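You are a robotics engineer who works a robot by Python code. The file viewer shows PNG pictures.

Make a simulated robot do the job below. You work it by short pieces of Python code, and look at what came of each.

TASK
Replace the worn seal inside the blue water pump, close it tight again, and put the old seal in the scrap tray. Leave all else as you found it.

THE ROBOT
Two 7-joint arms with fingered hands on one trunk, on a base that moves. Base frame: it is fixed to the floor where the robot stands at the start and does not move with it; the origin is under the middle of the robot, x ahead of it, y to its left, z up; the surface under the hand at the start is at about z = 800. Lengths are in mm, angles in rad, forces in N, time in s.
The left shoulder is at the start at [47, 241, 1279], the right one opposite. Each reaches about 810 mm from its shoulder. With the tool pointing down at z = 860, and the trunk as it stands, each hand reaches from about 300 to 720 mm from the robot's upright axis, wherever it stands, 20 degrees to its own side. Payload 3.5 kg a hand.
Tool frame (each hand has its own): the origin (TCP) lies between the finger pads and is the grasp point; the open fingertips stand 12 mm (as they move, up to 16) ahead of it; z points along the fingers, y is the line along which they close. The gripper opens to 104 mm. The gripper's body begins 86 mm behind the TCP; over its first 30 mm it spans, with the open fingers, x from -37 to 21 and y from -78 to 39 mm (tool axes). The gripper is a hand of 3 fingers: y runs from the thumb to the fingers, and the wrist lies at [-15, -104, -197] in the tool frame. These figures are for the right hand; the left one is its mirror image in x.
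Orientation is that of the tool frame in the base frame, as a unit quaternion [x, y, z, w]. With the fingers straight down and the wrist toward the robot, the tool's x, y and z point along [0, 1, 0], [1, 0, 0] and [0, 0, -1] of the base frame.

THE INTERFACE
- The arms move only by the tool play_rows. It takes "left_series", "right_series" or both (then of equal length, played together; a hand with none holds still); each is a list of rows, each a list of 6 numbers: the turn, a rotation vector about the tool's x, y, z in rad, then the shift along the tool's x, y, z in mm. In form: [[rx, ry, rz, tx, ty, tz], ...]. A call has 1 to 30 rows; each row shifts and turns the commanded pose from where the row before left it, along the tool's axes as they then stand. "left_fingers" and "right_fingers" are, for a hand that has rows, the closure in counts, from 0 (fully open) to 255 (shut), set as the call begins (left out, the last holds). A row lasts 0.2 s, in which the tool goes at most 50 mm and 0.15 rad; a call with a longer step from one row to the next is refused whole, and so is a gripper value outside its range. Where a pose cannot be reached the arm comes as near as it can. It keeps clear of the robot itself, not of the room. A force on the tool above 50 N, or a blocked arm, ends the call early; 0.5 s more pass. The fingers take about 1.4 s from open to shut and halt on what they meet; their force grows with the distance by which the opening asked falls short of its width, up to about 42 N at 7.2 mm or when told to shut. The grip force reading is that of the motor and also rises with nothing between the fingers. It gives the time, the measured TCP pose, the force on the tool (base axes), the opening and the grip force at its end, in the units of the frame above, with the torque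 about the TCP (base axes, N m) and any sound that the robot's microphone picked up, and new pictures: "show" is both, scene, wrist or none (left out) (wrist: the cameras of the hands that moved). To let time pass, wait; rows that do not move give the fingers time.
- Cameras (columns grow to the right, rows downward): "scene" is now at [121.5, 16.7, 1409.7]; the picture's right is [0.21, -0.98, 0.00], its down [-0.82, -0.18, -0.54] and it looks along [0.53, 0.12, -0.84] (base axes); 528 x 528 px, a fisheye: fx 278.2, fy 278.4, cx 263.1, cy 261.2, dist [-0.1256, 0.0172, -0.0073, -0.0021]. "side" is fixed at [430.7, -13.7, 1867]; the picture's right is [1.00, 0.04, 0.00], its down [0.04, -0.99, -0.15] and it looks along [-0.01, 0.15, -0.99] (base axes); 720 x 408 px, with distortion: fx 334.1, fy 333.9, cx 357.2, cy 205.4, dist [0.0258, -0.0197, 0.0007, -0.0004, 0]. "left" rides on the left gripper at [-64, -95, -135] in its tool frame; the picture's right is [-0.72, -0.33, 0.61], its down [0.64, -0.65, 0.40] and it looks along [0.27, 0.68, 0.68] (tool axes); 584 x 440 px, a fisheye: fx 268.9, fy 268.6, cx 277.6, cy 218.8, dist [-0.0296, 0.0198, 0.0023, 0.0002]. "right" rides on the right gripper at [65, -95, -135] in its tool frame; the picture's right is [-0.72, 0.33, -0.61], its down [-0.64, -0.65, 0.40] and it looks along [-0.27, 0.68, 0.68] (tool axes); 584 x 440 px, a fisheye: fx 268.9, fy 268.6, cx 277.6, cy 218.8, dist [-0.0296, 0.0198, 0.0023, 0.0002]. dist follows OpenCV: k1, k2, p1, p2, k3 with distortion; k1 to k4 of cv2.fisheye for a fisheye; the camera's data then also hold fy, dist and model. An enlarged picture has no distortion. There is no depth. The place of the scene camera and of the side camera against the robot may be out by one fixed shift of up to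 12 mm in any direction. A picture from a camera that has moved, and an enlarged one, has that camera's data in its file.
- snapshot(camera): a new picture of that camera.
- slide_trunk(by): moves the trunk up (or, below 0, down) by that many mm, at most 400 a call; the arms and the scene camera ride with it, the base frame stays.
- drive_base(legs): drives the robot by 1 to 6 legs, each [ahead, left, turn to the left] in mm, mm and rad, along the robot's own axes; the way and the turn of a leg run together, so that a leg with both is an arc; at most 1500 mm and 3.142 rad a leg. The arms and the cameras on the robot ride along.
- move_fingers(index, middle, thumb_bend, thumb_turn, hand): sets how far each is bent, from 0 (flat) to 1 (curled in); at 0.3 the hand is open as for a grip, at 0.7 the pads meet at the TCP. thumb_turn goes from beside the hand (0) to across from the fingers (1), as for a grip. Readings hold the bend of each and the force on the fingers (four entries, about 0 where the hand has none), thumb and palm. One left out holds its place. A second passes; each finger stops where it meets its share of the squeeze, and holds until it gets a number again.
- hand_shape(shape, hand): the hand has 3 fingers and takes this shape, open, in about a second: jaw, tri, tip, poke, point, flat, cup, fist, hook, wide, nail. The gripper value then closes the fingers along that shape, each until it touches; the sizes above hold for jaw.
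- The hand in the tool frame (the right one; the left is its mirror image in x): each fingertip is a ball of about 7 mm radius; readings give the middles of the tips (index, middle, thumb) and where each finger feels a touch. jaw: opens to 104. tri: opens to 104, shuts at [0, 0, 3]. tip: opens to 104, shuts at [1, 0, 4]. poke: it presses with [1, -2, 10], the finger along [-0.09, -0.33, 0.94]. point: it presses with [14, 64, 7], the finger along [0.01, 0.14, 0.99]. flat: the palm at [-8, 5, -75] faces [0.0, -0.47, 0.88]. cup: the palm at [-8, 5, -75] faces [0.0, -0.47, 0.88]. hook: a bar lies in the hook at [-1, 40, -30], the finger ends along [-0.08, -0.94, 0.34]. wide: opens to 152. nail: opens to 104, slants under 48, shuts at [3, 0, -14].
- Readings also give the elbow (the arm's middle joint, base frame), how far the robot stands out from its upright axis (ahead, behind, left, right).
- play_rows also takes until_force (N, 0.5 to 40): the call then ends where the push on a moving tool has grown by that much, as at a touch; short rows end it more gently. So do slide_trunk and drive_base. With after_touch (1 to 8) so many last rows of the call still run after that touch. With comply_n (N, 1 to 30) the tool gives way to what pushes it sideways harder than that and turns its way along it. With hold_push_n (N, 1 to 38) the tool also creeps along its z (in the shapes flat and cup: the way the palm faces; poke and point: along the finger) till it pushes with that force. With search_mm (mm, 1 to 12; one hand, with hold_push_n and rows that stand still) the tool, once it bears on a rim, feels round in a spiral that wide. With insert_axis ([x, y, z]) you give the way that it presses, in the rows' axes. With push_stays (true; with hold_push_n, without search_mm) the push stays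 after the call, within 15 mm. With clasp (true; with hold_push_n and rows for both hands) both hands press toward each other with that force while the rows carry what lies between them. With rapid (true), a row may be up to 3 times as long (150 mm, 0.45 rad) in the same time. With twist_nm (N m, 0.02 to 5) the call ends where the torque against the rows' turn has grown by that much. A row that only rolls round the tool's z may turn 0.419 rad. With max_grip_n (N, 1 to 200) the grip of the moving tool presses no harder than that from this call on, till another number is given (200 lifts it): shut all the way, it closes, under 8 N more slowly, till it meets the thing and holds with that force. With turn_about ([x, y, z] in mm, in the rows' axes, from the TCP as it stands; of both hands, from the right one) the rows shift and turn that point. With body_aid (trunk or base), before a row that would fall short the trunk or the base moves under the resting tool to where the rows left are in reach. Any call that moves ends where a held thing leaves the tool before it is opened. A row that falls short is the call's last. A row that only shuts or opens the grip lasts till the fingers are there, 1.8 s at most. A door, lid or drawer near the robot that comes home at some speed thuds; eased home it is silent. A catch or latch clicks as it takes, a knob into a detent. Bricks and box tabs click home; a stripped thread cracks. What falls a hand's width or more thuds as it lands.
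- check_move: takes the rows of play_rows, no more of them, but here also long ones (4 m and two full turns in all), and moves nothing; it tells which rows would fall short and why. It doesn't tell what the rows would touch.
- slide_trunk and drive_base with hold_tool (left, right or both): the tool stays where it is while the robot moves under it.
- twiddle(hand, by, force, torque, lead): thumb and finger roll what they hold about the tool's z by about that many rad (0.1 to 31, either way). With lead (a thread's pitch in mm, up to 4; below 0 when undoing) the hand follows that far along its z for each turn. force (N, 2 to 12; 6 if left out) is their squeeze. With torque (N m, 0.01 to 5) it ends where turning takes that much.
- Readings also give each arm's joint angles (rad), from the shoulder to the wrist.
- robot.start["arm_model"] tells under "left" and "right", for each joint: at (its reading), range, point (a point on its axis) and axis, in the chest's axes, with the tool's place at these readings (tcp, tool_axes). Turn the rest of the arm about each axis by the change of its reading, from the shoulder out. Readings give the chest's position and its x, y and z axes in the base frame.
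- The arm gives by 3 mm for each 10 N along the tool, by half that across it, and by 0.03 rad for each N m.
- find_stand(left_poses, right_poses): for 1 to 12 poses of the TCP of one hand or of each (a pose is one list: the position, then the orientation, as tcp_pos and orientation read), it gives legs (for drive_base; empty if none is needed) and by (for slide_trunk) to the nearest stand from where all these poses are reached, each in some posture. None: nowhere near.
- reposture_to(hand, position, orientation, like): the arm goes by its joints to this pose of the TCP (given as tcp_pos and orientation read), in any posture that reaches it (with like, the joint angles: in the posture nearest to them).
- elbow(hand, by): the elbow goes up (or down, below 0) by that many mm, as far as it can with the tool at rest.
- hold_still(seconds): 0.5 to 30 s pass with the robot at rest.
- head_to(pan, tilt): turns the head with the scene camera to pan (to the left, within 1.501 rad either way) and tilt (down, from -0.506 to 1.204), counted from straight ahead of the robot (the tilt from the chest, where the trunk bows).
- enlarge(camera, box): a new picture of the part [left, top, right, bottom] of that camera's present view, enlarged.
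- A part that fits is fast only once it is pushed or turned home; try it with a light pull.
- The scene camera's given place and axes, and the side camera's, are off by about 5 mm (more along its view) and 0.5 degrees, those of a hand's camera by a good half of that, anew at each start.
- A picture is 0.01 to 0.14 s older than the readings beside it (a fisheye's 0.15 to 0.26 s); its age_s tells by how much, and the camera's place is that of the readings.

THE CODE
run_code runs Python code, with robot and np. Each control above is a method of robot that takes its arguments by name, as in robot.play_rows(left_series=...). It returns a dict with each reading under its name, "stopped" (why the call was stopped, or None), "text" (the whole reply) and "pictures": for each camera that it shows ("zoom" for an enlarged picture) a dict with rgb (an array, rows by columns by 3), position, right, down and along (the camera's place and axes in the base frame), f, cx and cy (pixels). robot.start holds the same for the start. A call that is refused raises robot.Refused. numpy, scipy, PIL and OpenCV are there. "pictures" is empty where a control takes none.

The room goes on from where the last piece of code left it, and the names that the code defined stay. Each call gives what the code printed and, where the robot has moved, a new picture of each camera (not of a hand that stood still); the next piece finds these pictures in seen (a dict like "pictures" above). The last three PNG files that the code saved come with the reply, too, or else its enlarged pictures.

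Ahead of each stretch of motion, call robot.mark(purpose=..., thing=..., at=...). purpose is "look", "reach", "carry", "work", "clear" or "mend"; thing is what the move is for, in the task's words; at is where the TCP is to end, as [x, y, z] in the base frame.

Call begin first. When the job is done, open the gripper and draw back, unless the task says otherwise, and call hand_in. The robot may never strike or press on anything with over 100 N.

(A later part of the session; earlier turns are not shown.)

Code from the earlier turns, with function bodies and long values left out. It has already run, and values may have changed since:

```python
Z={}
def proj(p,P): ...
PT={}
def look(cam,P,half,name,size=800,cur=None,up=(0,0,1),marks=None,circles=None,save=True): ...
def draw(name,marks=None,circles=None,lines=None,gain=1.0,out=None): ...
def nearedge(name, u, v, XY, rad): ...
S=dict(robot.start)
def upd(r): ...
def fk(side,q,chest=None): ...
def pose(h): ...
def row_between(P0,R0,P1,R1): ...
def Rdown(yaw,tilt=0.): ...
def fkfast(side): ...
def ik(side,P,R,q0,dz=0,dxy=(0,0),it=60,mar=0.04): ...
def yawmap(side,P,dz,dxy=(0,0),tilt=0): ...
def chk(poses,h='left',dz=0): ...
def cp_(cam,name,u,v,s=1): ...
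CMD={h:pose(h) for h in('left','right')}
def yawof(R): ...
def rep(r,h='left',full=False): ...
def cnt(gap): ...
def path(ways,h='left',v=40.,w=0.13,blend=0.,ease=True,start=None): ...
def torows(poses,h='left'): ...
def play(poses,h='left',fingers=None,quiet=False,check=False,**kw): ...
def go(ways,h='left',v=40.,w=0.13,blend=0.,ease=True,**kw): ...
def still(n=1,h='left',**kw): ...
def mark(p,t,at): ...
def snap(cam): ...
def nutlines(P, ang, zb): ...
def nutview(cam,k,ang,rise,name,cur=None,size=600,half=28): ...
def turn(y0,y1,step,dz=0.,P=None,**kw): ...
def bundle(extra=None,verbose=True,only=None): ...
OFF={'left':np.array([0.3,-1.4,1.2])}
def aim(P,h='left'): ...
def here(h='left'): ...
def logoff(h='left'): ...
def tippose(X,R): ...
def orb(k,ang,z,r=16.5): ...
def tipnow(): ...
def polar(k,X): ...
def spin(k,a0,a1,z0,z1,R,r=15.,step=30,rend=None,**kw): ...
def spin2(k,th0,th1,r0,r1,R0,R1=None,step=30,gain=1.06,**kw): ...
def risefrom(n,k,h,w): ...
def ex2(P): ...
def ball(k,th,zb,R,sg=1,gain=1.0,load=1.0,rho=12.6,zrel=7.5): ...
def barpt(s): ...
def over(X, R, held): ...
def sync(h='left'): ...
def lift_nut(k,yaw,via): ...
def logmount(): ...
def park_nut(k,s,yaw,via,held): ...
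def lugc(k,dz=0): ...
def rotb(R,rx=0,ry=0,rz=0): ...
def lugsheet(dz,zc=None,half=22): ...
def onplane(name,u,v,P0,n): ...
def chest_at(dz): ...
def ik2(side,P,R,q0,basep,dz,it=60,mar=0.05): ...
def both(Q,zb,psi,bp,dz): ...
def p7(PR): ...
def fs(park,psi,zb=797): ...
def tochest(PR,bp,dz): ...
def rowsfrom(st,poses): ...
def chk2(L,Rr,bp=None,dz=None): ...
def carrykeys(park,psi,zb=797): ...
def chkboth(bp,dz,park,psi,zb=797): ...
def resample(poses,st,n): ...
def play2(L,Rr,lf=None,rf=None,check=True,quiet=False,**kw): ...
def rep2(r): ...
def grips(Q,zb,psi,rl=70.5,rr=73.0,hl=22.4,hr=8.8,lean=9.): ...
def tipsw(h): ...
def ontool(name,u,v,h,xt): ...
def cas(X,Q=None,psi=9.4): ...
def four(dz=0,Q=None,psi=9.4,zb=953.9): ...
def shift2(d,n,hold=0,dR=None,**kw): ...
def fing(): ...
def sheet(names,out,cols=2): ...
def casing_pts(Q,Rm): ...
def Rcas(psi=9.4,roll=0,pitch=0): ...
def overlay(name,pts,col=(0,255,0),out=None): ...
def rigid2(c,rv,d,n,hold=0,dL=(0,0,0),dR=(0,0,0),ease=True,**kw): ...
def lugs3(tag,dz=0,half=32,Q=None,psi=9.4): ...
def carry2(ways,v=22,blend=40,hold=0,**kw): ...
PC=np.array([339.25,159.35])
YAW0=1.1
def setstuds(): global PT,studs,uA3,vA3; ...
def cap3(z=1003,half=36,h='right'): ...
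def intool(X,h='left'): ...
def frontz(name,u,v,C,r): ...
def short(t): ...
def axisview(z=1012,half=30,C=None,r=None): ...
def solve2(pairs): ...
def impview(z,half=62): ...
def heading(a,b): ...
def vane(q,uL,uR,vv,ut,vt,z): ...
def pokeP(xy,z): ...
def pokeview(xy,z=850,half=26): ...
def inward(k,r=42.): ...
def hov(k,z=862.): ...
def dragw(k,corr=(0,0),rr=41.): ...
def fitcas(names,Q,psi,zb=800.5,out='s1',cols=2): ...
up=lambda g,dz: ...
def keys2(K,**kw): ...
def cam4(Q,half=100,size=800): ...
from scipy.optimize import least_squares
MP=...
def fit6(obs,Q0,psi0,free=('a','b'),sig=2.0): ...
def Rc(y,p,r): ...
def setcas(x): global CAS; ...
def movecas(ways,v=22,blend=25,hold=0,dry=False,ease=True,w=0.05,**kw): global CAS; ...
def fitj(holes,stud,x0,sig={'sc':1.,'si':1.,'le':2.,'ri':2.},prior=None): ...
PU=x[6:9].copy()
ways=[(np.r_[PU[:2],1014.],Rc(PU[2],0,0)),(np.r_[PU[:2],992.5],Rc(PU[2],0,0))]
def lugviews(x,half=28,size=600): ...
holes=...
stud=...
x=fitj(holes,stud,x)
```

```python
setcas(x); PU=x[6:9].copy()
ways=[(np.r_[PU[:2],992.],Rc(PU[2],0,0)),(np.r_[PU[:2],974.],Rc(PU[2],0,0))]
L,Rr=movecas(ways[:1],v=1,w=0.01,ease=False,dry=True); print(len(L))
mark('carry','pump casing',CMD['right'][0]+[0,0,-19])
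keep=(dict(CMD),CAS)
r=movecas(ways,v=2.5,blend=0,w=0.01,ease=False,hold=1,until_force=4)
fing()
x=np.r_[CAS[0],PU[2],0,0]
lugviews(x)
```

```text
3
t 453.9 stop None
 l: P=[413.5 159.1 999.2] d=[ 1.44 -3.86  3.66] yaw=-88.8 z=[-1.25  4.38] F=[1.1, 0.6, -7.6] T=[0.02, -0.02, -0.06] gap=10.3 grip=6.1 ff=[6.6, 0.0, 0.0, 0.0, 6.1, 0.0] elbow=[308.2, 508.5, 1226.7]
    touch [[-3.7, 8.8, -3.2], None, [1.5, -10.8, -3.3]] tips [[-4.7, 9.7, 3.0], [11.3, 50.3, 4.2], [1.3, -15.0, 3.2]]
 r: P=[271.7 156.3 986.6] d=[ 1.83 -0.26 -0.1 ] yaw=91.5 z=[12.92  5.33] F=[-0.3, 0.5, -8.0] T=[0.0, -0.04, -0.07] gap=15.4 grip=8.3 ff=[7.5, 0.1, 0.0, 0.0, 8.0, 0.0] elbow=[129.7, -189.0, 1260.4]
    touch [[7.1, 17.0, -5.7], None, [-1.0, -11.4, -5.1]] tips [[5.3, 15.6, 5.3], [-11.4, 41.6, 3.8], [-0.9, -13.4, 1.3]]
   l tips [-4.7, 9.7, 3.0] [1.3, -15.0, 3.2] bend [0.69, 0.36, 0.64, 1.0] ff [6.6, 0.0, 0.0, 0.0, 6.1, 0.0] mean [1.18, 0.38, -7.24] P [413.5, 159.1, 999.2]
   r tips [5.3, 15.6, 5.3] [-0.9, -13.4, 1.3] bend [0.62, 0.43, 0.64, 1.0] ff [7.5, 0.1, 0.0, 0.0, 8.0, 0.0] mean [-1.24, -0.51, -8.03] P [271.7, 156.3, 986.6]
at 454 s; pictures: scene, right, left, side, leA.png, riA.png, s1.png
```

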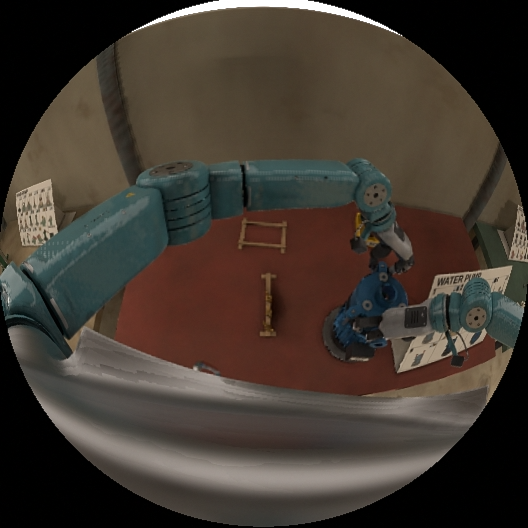

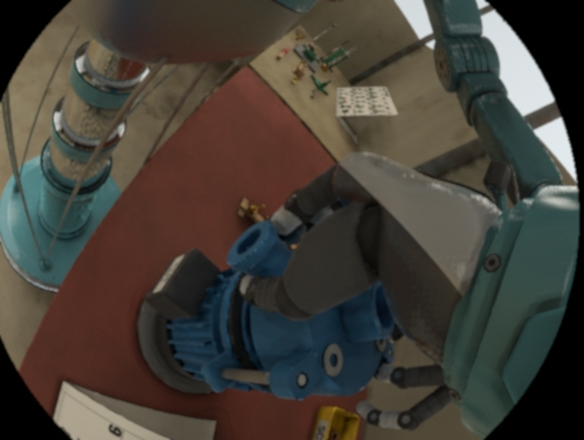

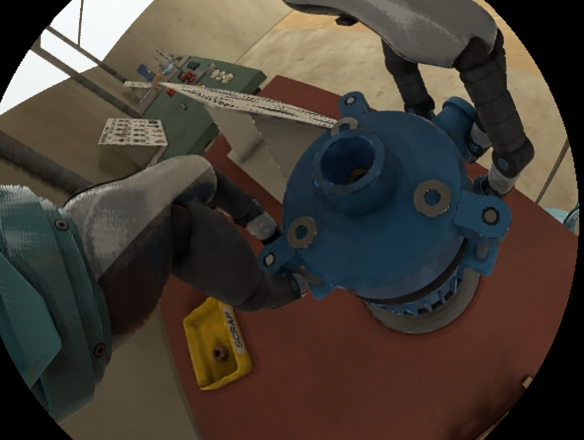

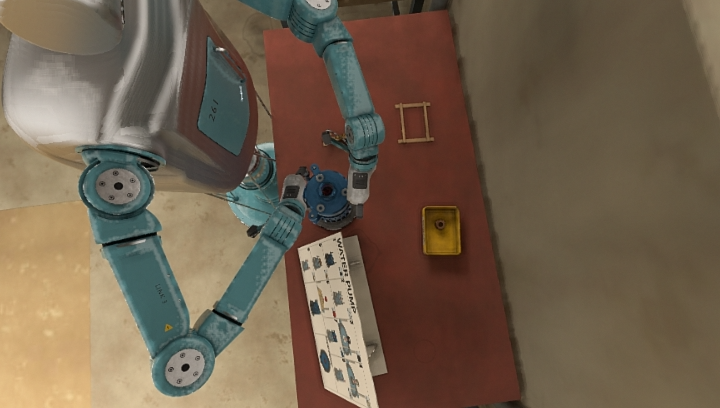

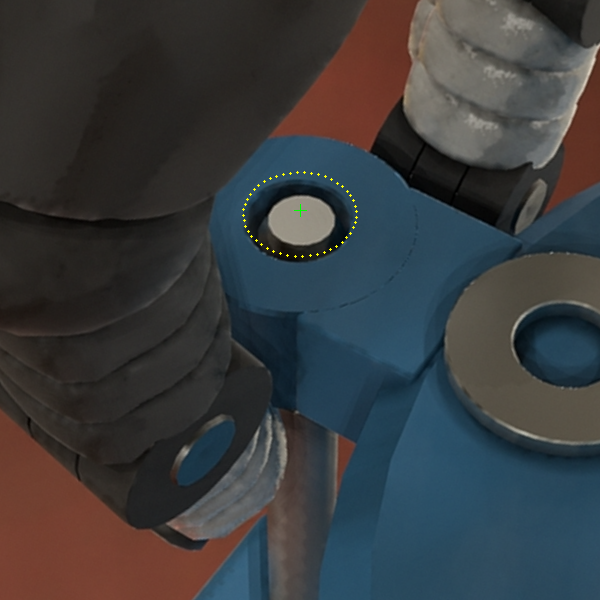

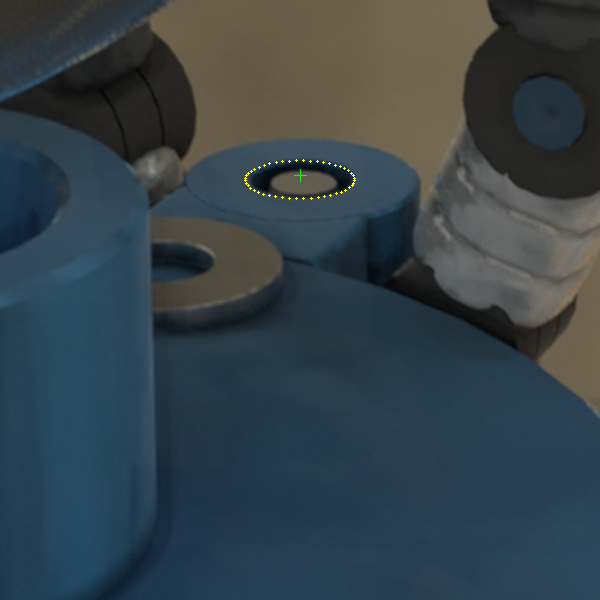

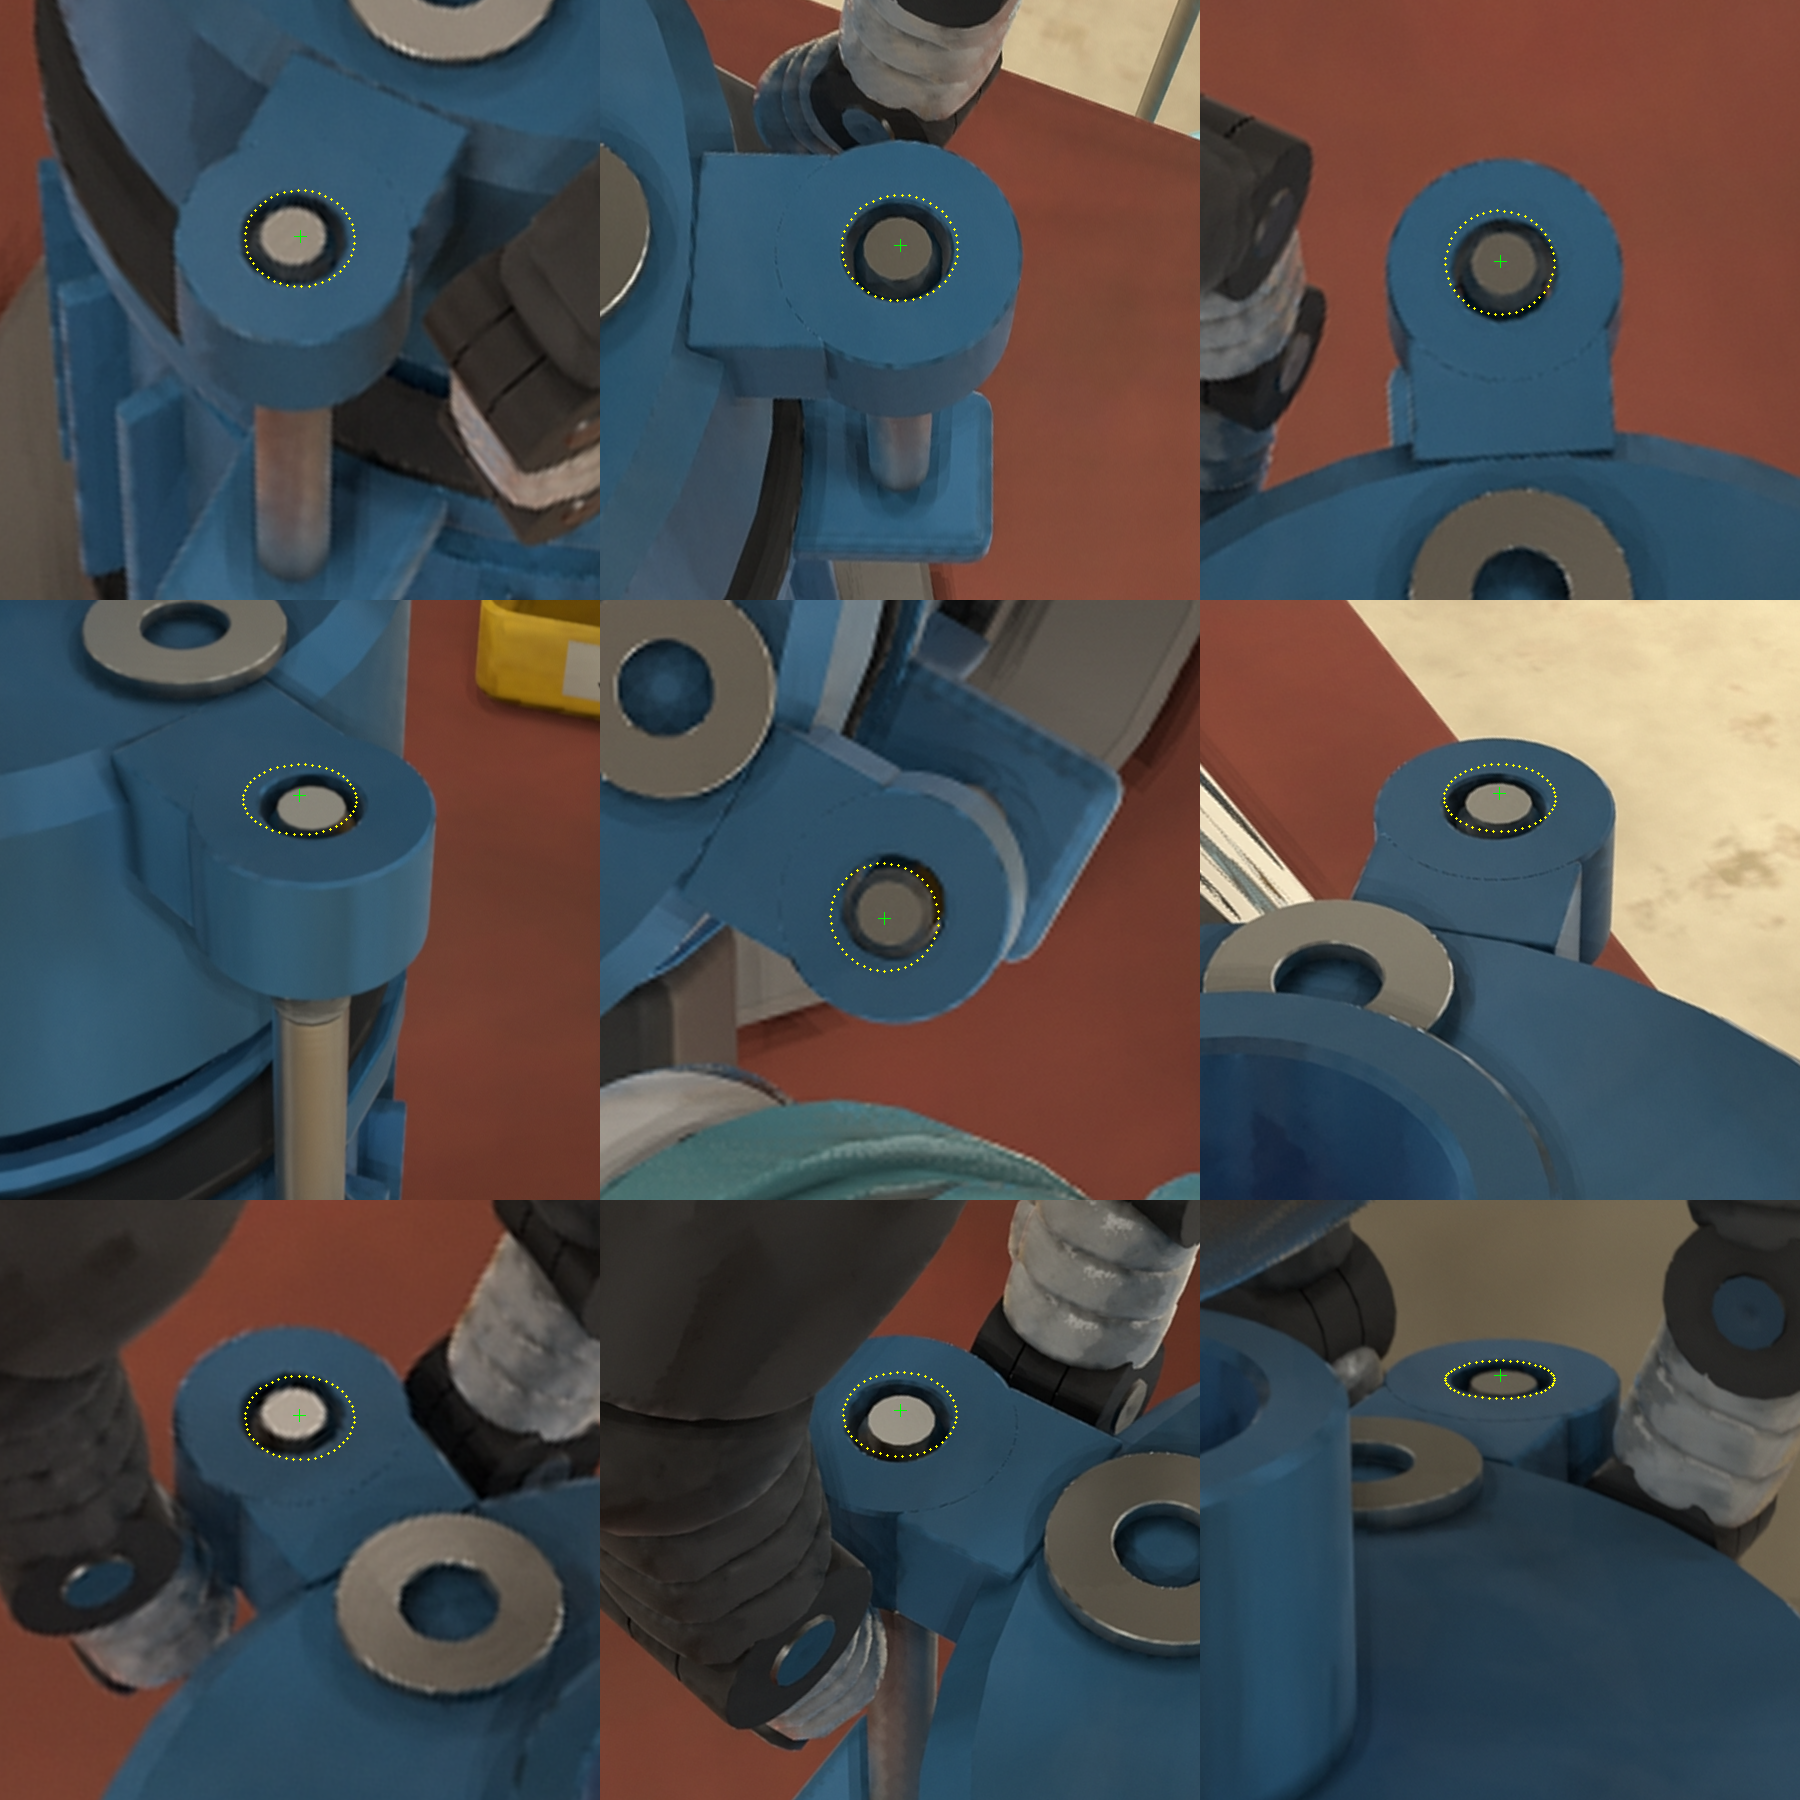

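```python
ways=[(np.r_[PU[:2],951.],Rc(PU[2],0,0))]
mark('carry','pump casing',CMD['right'][0]+[0,0,-23])
r=movecas(ways,v=2.8,blend=0,w=0.01,ease=True,hold=2,until_force=13)
fing()
x=np.r_[PU[:2],953.9,PU[2],0,0]
lugviews(x,half=36)
```

```text
t 457.1 stop stopped in row 13 (left hand): the held thing left the tool; the commanded pose is now the measured one
 l: P=[412.4 160.5 978.6] d=[0. 0. 0.] yaw=-88.9 z=[-1.24  4.39] F=[-1.7, 0.4, -0.3] T=[-0.03, 0.0, -0.03] gap=10.5 grip=0.9 ff=[0.0, 0.1, 0.0, 0.0, 1.6, 0.0] elbow=[305.4, 501.7, 1214.7]
    touch [None, None, [0.7, -9.3, -4.9]] tips [[-5.6, 12.3, 3.7], [11.3, 50.3, 4.2], [-1.8, -12.6, 2.0]]
 r: P=[270.6 159.1 966.2] d=[0. 0. 0.] yaw=91.5 z=[12.92  5.33] F=[0.8, 1.1, -4.9] T=[0.01, -0.07, -0.03] gap=13.9 grip=3.4 ff=[4.7, 0.0, 0.1, 0.0, 1.9, 0.0] elbow=[136.1, -187.0, 1254.5]
    touch [[5.0, 10.9, -0.5], None, [-2.0, -12.3, -5.1]] tips [[5.1, 12.1, 4.1], [-11.4, 41.6, 3.8], [-0.9, -15.8, 2.9]]
    stopped in row 13 (left hand): the held thing left the tool; the commanded pose is now the measured one
   l tips [-5.6, 12.3, 3.7] [-1.8, -12.6, 2.0] bend [0.65, 0.36, 0.66, 1.0] ff [0.0, 0.1, 0.0, 0.0, 1.6, 0.0] mean [0.31, 0.63, -0.87] P [412.4, 160.5, 978.6]
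   r tips [5.1, 12.1, 4.1] [-0.9, -15.8, 2.9] bend [0.67, 0.43, 0.65, 1.0] ff [4.7, 0.0, 0.1, 0.0, 1.9, 0.0] mean [0.59, 1.79, -2.08] P [270.6, 159.1, 966.2]
at 457 s; pictures: scene, right, left, side, leA.png, riA.png, s1.png
```

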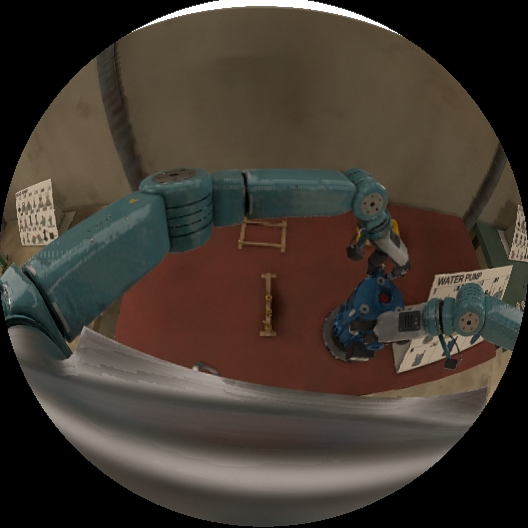

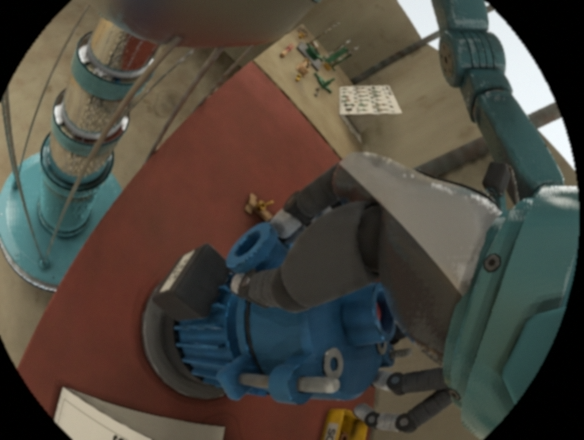

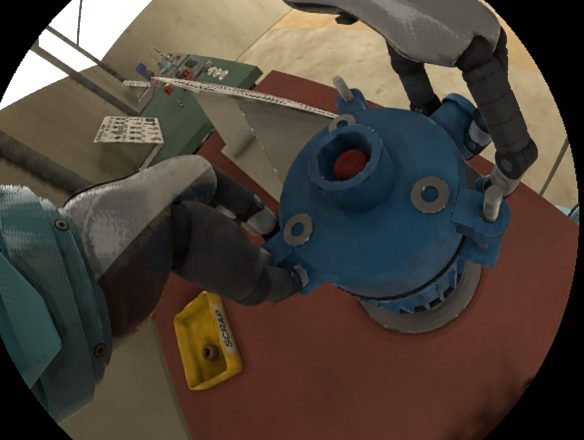

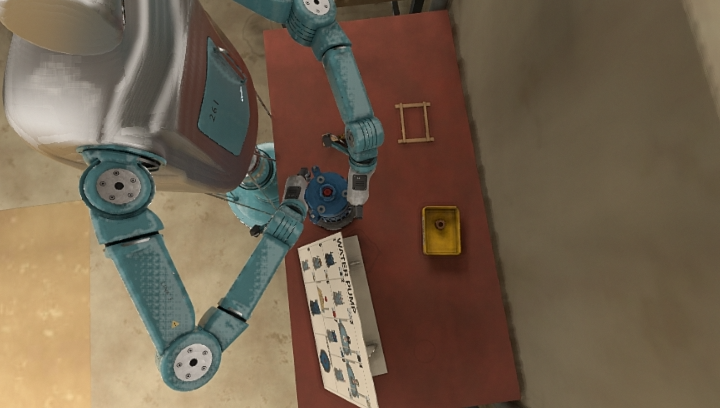

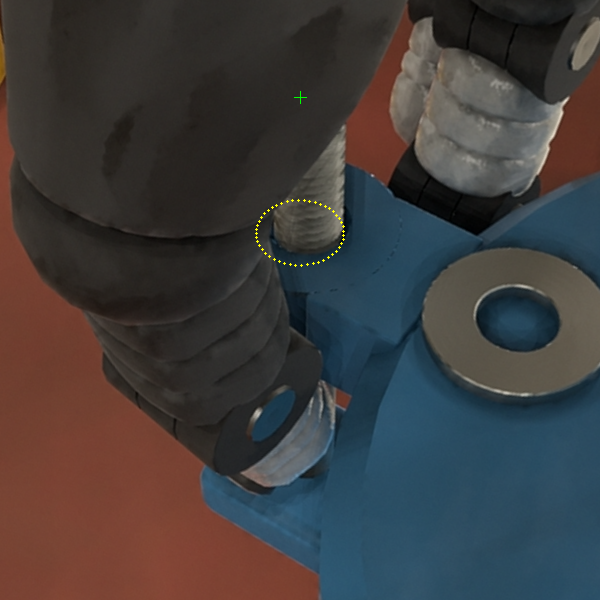

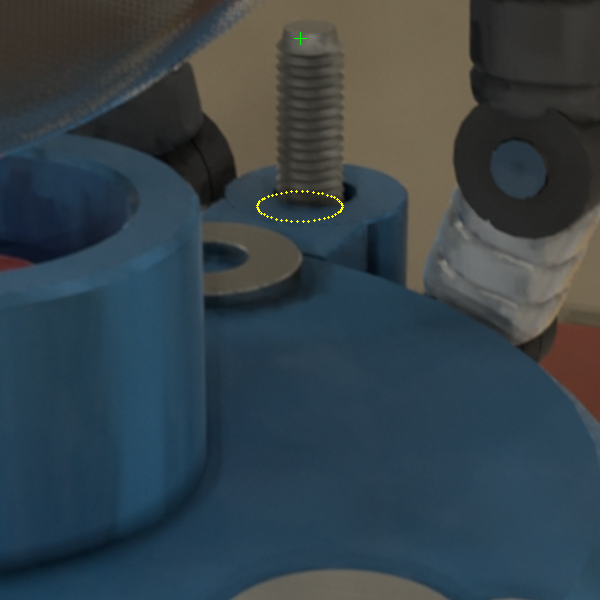

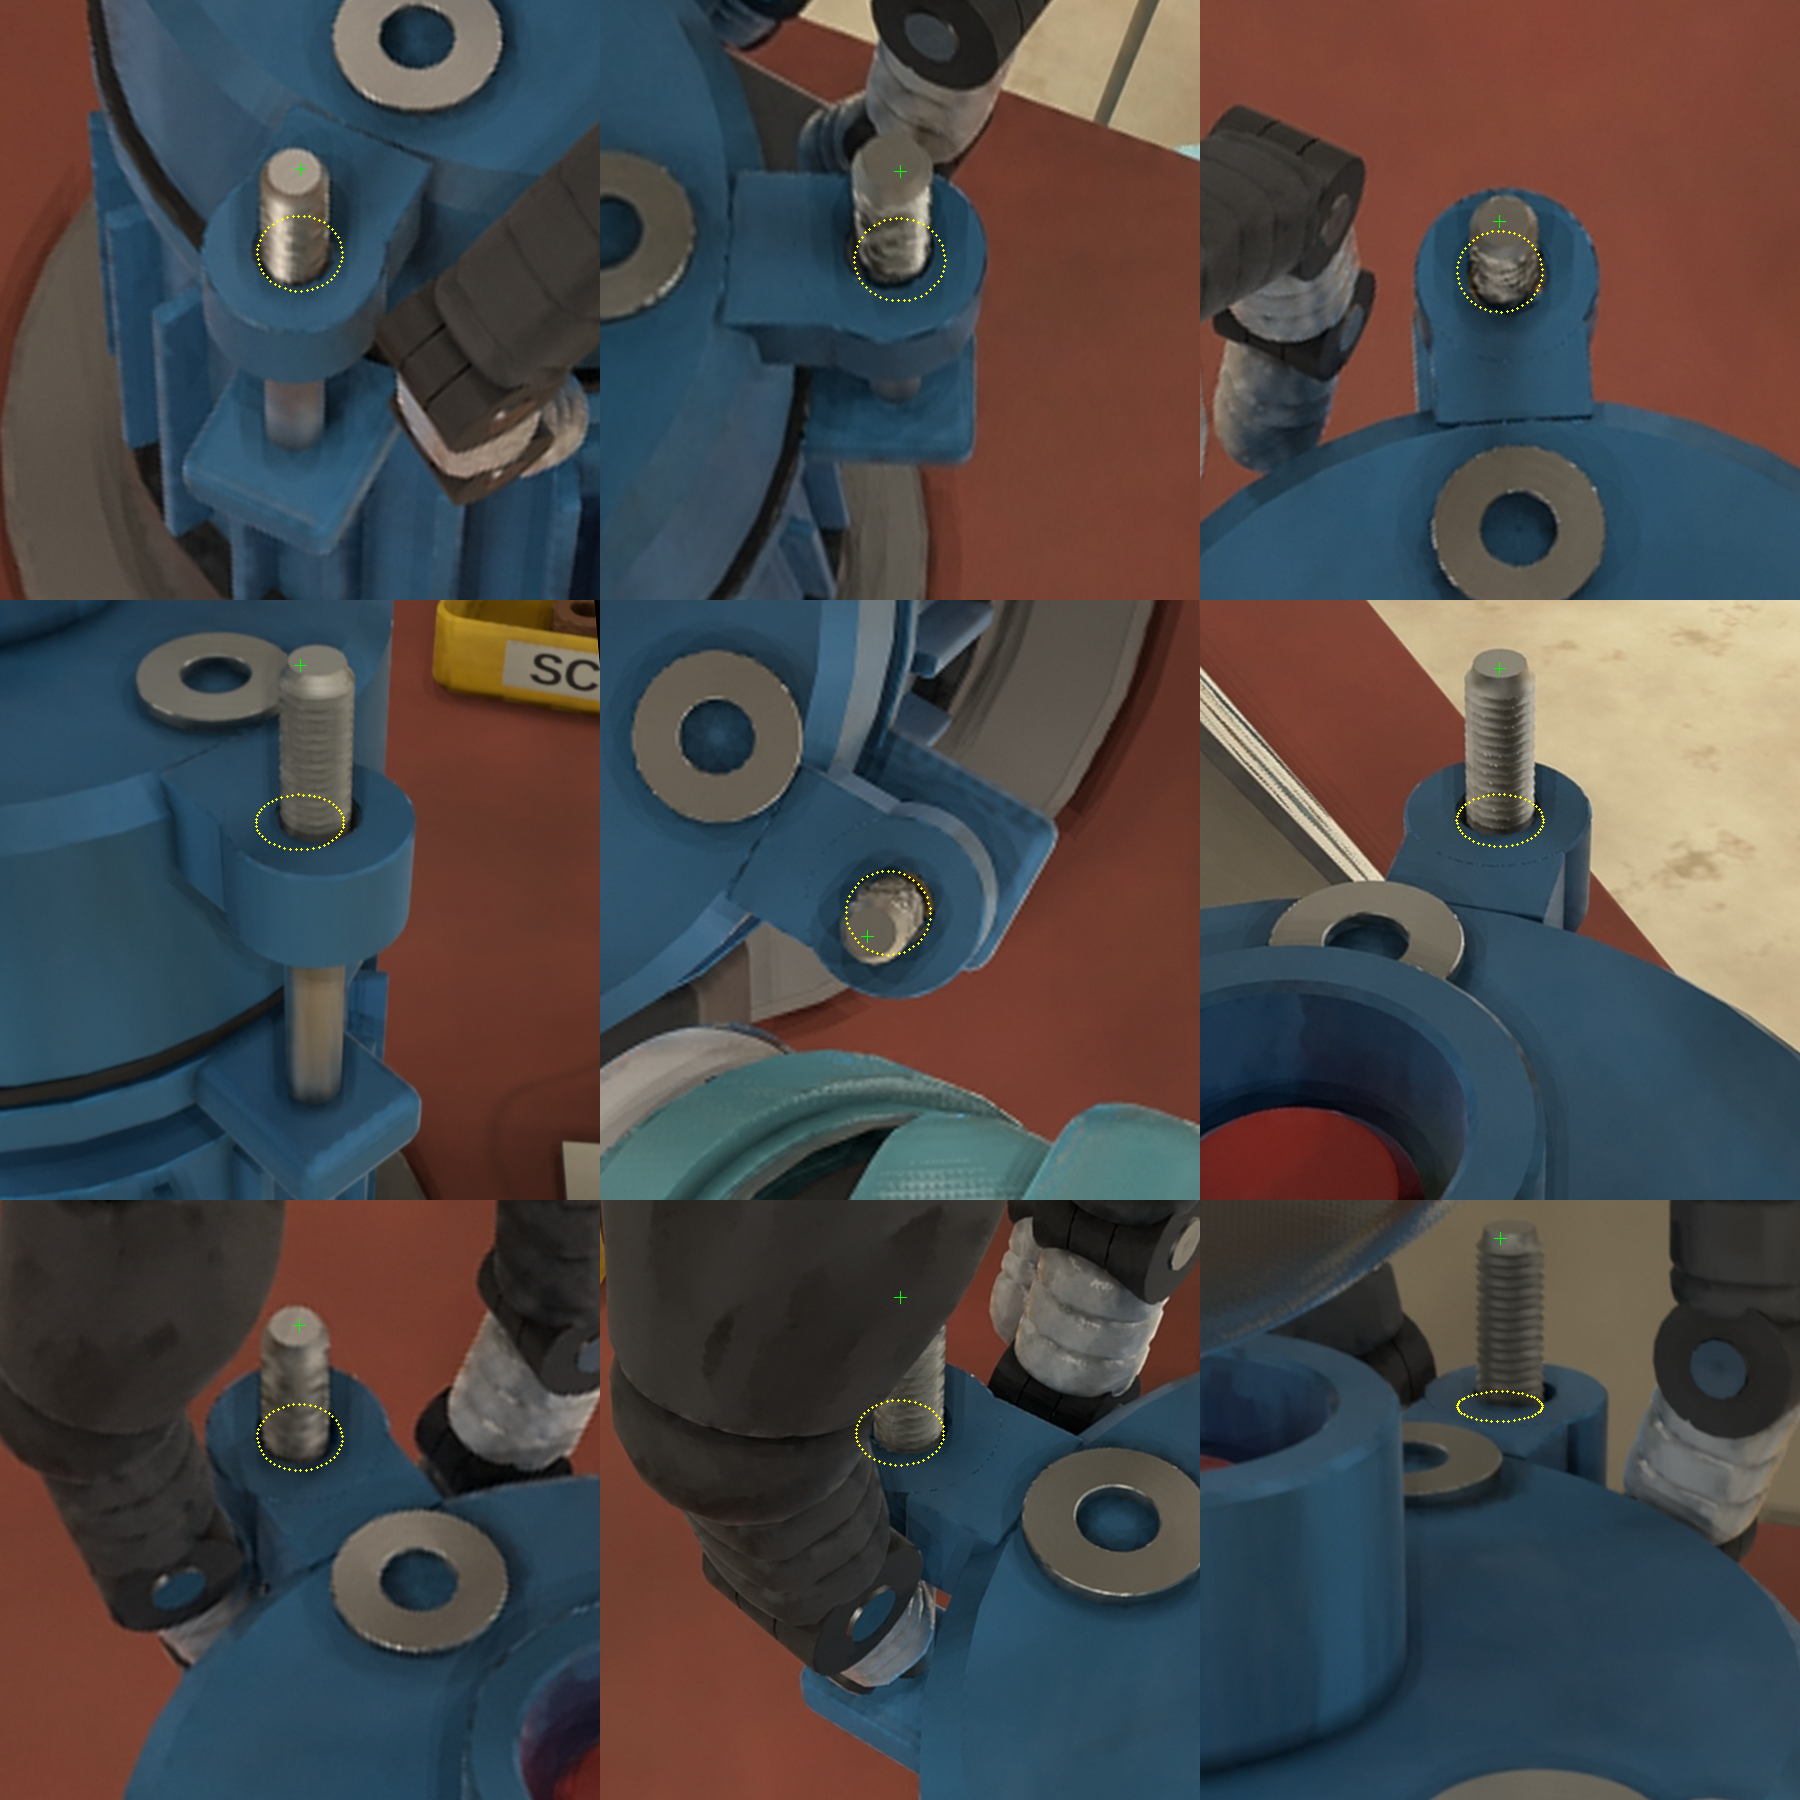

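```python
PC=np.array([339.0,159.6]); YAW0=0.7; setstuds()
WP={k:Rc(YAW0,0,0)@np.array([v[0],v[1],0])+[PC[0],PC[1],997.3] for k,v in dict(A=(45.7,-1.3),B=(-21.8,36.9),C=(-17.5,-43)).items()}
def yawscan(h,P,yaws,held=(0,0,0),tilt=0):
    s=''
    for y in yaws:
        R=Rdown(y,tilt); tg=np.array(P)-R@np.array(held,float)
        t=robot.check_move(**{h+'_series':rowsfrom(pose(h),[(pose(h)[0]+[0,0,60],pose(h)[1]),(tg+[0,0,40],R),(tg,R)])})['text'].split('\n')[0]
        s+=f"{y}{'+' if 'every row' in t else '-'} "
    return s
for k in 'ABC':
    print(k,'right washer',yawscan('right',WP[k]+[0,0,-4],range(-60,136,15)))
    print(k,'right stud  ',yawscan('right',PT[k]+[0,0,-5],range(-60,136,15)))
```

```text
A right washer -60- -45- -30- -15+ 0+ 15+ 30+ 45+ 60+ 75+ 90+ 105+ 120+ 135+ 
A right stud   -60- -45- -30+ -15+ 0+ 15+ 30+ 45+ 60+ 75+ 90+ 105+ 120+ 135+ 
B right washer -60- -45- -30- -15- 0- 15- 30- 45+ 60+ 75+ 90+ 105+ 120+ 135+ 
B right stud   -60- -45- -30- -15- 0- 15- 30- 45- 60+ 75+ 90+ 105+ 120+ 135+ 
C right washer -60- -45- -30- -15- 0- 15- 30+ 45+ 60+ 75+ 90+ 105+ 120+ 135+ 
C right stud   -60- -45- -30- -15- 0- 15- 30- 45+ 60+ 75+ 90+ 105+ 120+ 135+
at 457 s; pictures: scene, side
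```

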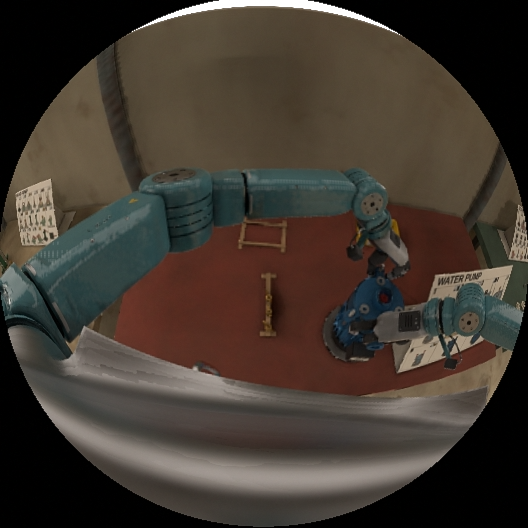

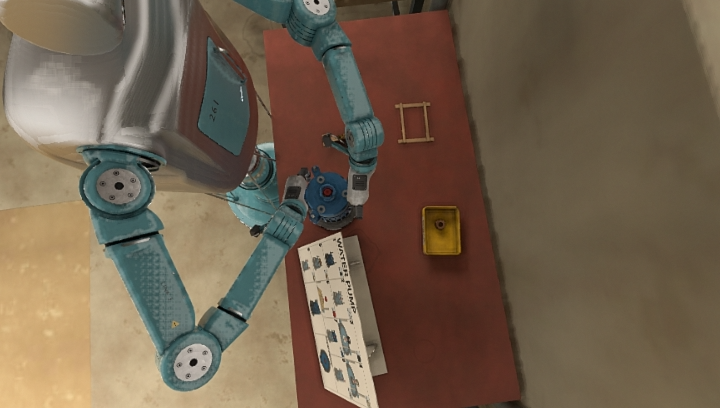

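```python
for k in 'ABC':
    print(k,'left washer',yawscan('left',WP[k]+[0,0,-4],range(-165,1,15)))
    print(k,'left stud  ',yawscan('left',PT[k]+[0,0,-5],range(-165,1,15)))
for k in 'BC':
    print(k,'right washer',yawscan('right',WP[k]+[0,0,-4],range(135,211,15)))
    print(k,'right stud  ',yawscan('right',PT[k]+[0,0,-5],range(135,211,15)))
```

```text
A left washer -165- -150- -135+ -120+ -105+ -90+ -75+ -60+ -45+ -30+ -15+ 0- 
A left stud   -165- -150- -135- -120+ -105+ -90+ -75+ -60+ -45+ -30+ -15+ 0+ 
B left washer -165+ -150+ -135+ -120+ -105+ -90+ -75+ -60+ -45+ -30+ -15+ 0+ 
B left stud   -165+ -150+ -135+ -120+ -105+ -90+ -75+ -60+ -45+ -30+ -15+ 0+ 
C left washer -165- -150- -135+ -120+ -105+ -90+ -75+ -60+ -45+ -30+ -15+ 0- 
C left stud   -165- -150- -135- -120- -105- -90- -75- -60- -45- -30- -15- 0- 
B right washer 135+ 150+ 165- 180- 195- 210- 
B right stud   135+ 150- 165- 180- 195- 210- 
C right washer 135+ 150+ 165+ 180+ 195+ 210- 
C right stud   135+ 150+ 165+ 180+ 195+ 210+
at 457 s; pictures: scene, side
```

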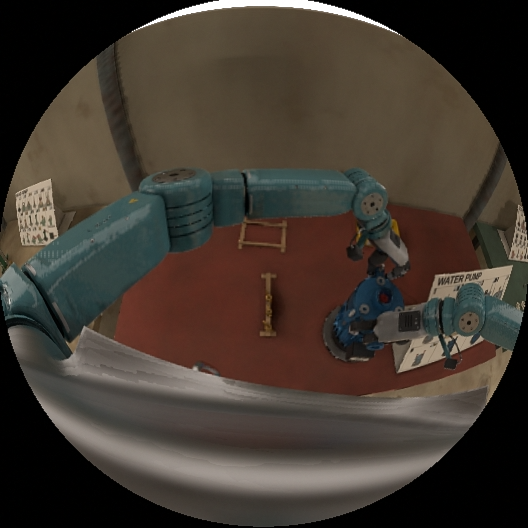

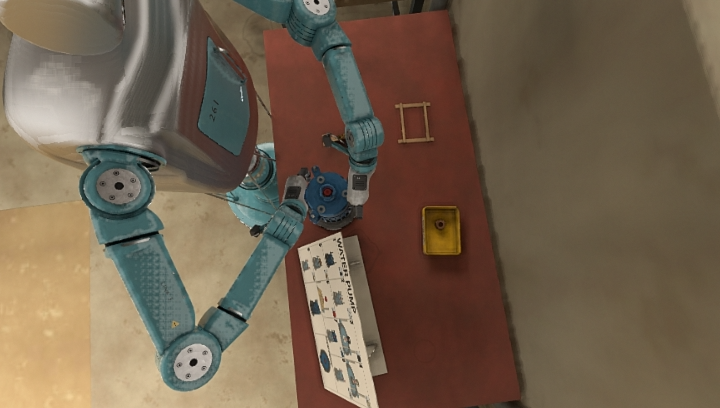

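```python
mark('clear','pump casing',CMD['right'][0]+[0,0,75])
r=upd(robot.move_fingers(hand='right',index=.50,thumb_bend=.50))
r=upd(robot.move_fingers(hand='left',index=.53,thumb_bend=.53)); rep2(r)
for h in('left','right'): print(h,[cas(t,PC,YAW0) for t in tipsw(h)])
# commanded poses: left was reset to the measured one by the stop; the right is taken as read
PL,RL=CMD['left']; PR,RR=CMD['right']
OFF['left']=np.zeros(3); OFF['right']=np.array([1.2,0,0.])
RB=Rdown(58)
pl=path([(PL+[3,0,62],RL),(np.array([412,235,1050.]),Rdown(-80)),(np.array([396,365,965.]),Rdown(-65))],'left',v=30,blend=25)
pr=path([(PR+[-4,0,62],RR),(np.r_[WP['B'][:2]+[-12,-8],1058.],Rdown(66))],'right',v=18,blend=20)
print(len(pl),len(pr)); pr=pr+[pr[-1]]*max(0,len(pl)-len(pr))
r=play2(pl,pr)
r=upd(robot.hand_shape(shape='nail',hand='right')); rep(r,'right'); print(S['right_fingertips'],S['right_bend'])
cam4([PC[0],PC[1],1010],half=110)
```

```text
t 460.9 stop None
 l: P=[413.9 159.6 978.8] d=[ 1.5 -0.9  0.2] yaw=-88.9 z=[-1.24  4.39] F=[0.6, 0.3, 0.0] T=[-0.03, 0.02, -0.02] gap=44.2 grip=0.0 ff=[0.0, 0.0, 0.0, 0.0, 0.1, 0.0] elbow=[302.8, 502.4, 1217.6]
 r: P=[271.9 158.1 965.4] d=[ 1.3 -1.  -0.8] yaw=91.5 z=[12.92  5.33] F=[0.3, -0.1, 0.1] T=[-0.01, 0.01, 0.01] gap=53.2 grip=0.0 ff=[0.1, 0.0, 0.1, 0.0, 0.0, 0.1] elbow=[137.4, -185.9, 1254.8]
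left [array([ 68.26, -29.17, 973.73]), array([ 86.52, -50.89, 972.26]), array([ 74.73,  29.28, 977.33])]
right [array([-73.19,  32.78, 961.61]), array([-55.86,  41.13, 965.22]), array([-67.31, -35.87, 960.2 ])]
12 9
t 463.6 stop None
 l: P=[397.2 364.1 963.9] d=[ 1.2 -0.9 -1.1] yaw=-64.9 z=[-0.3  -0.48] F=[0.0, -0.7, 0.4] T=[-0.01, 0.01, -0.02] gap=44.2 grip=0.0 ff=[0.0, 0.1, 0.1, 0.0, 0.0, 0.0] elbow=[259.7, 719.0, 1206.4]
 r: P=[ 304.8  187.6 1057.1] d=[ 0.05 -0.63 -0.9 ] yaw=66.0 z=[ 0.55 -0.32] F=[0.6, 0.1, -0.6] T=[0.0, -0.03, 0.01] gap=53.2 grip=0.1 ff=[0.0, 0.0, 0.1, 0.1, 0.1, 0.0] elbow=[173.5, -172.8, 1267.2]
t=464.5 stop=None P=[ 304.9  187.5 1057.1] yaw=66.0 z=[   0.55   -0.32 -100.  ] F=[0.5, 0.5, -0.9] T=[0.0, 0.0, 0.0] gap=99.0 grip=0.0 ff=[0.0, 0.0, 0.1, 0.1, 0.0, 0.0]
[[0.7, 58.0, 2.3], [-9.2, -2.8, -44.1], [0.4, -59.3, 1.6]] [0.3, 0.91, 0.33, 1.0]
at 465 s; pictures: scene, right, left, side, c.png, d.png, s1.png
```

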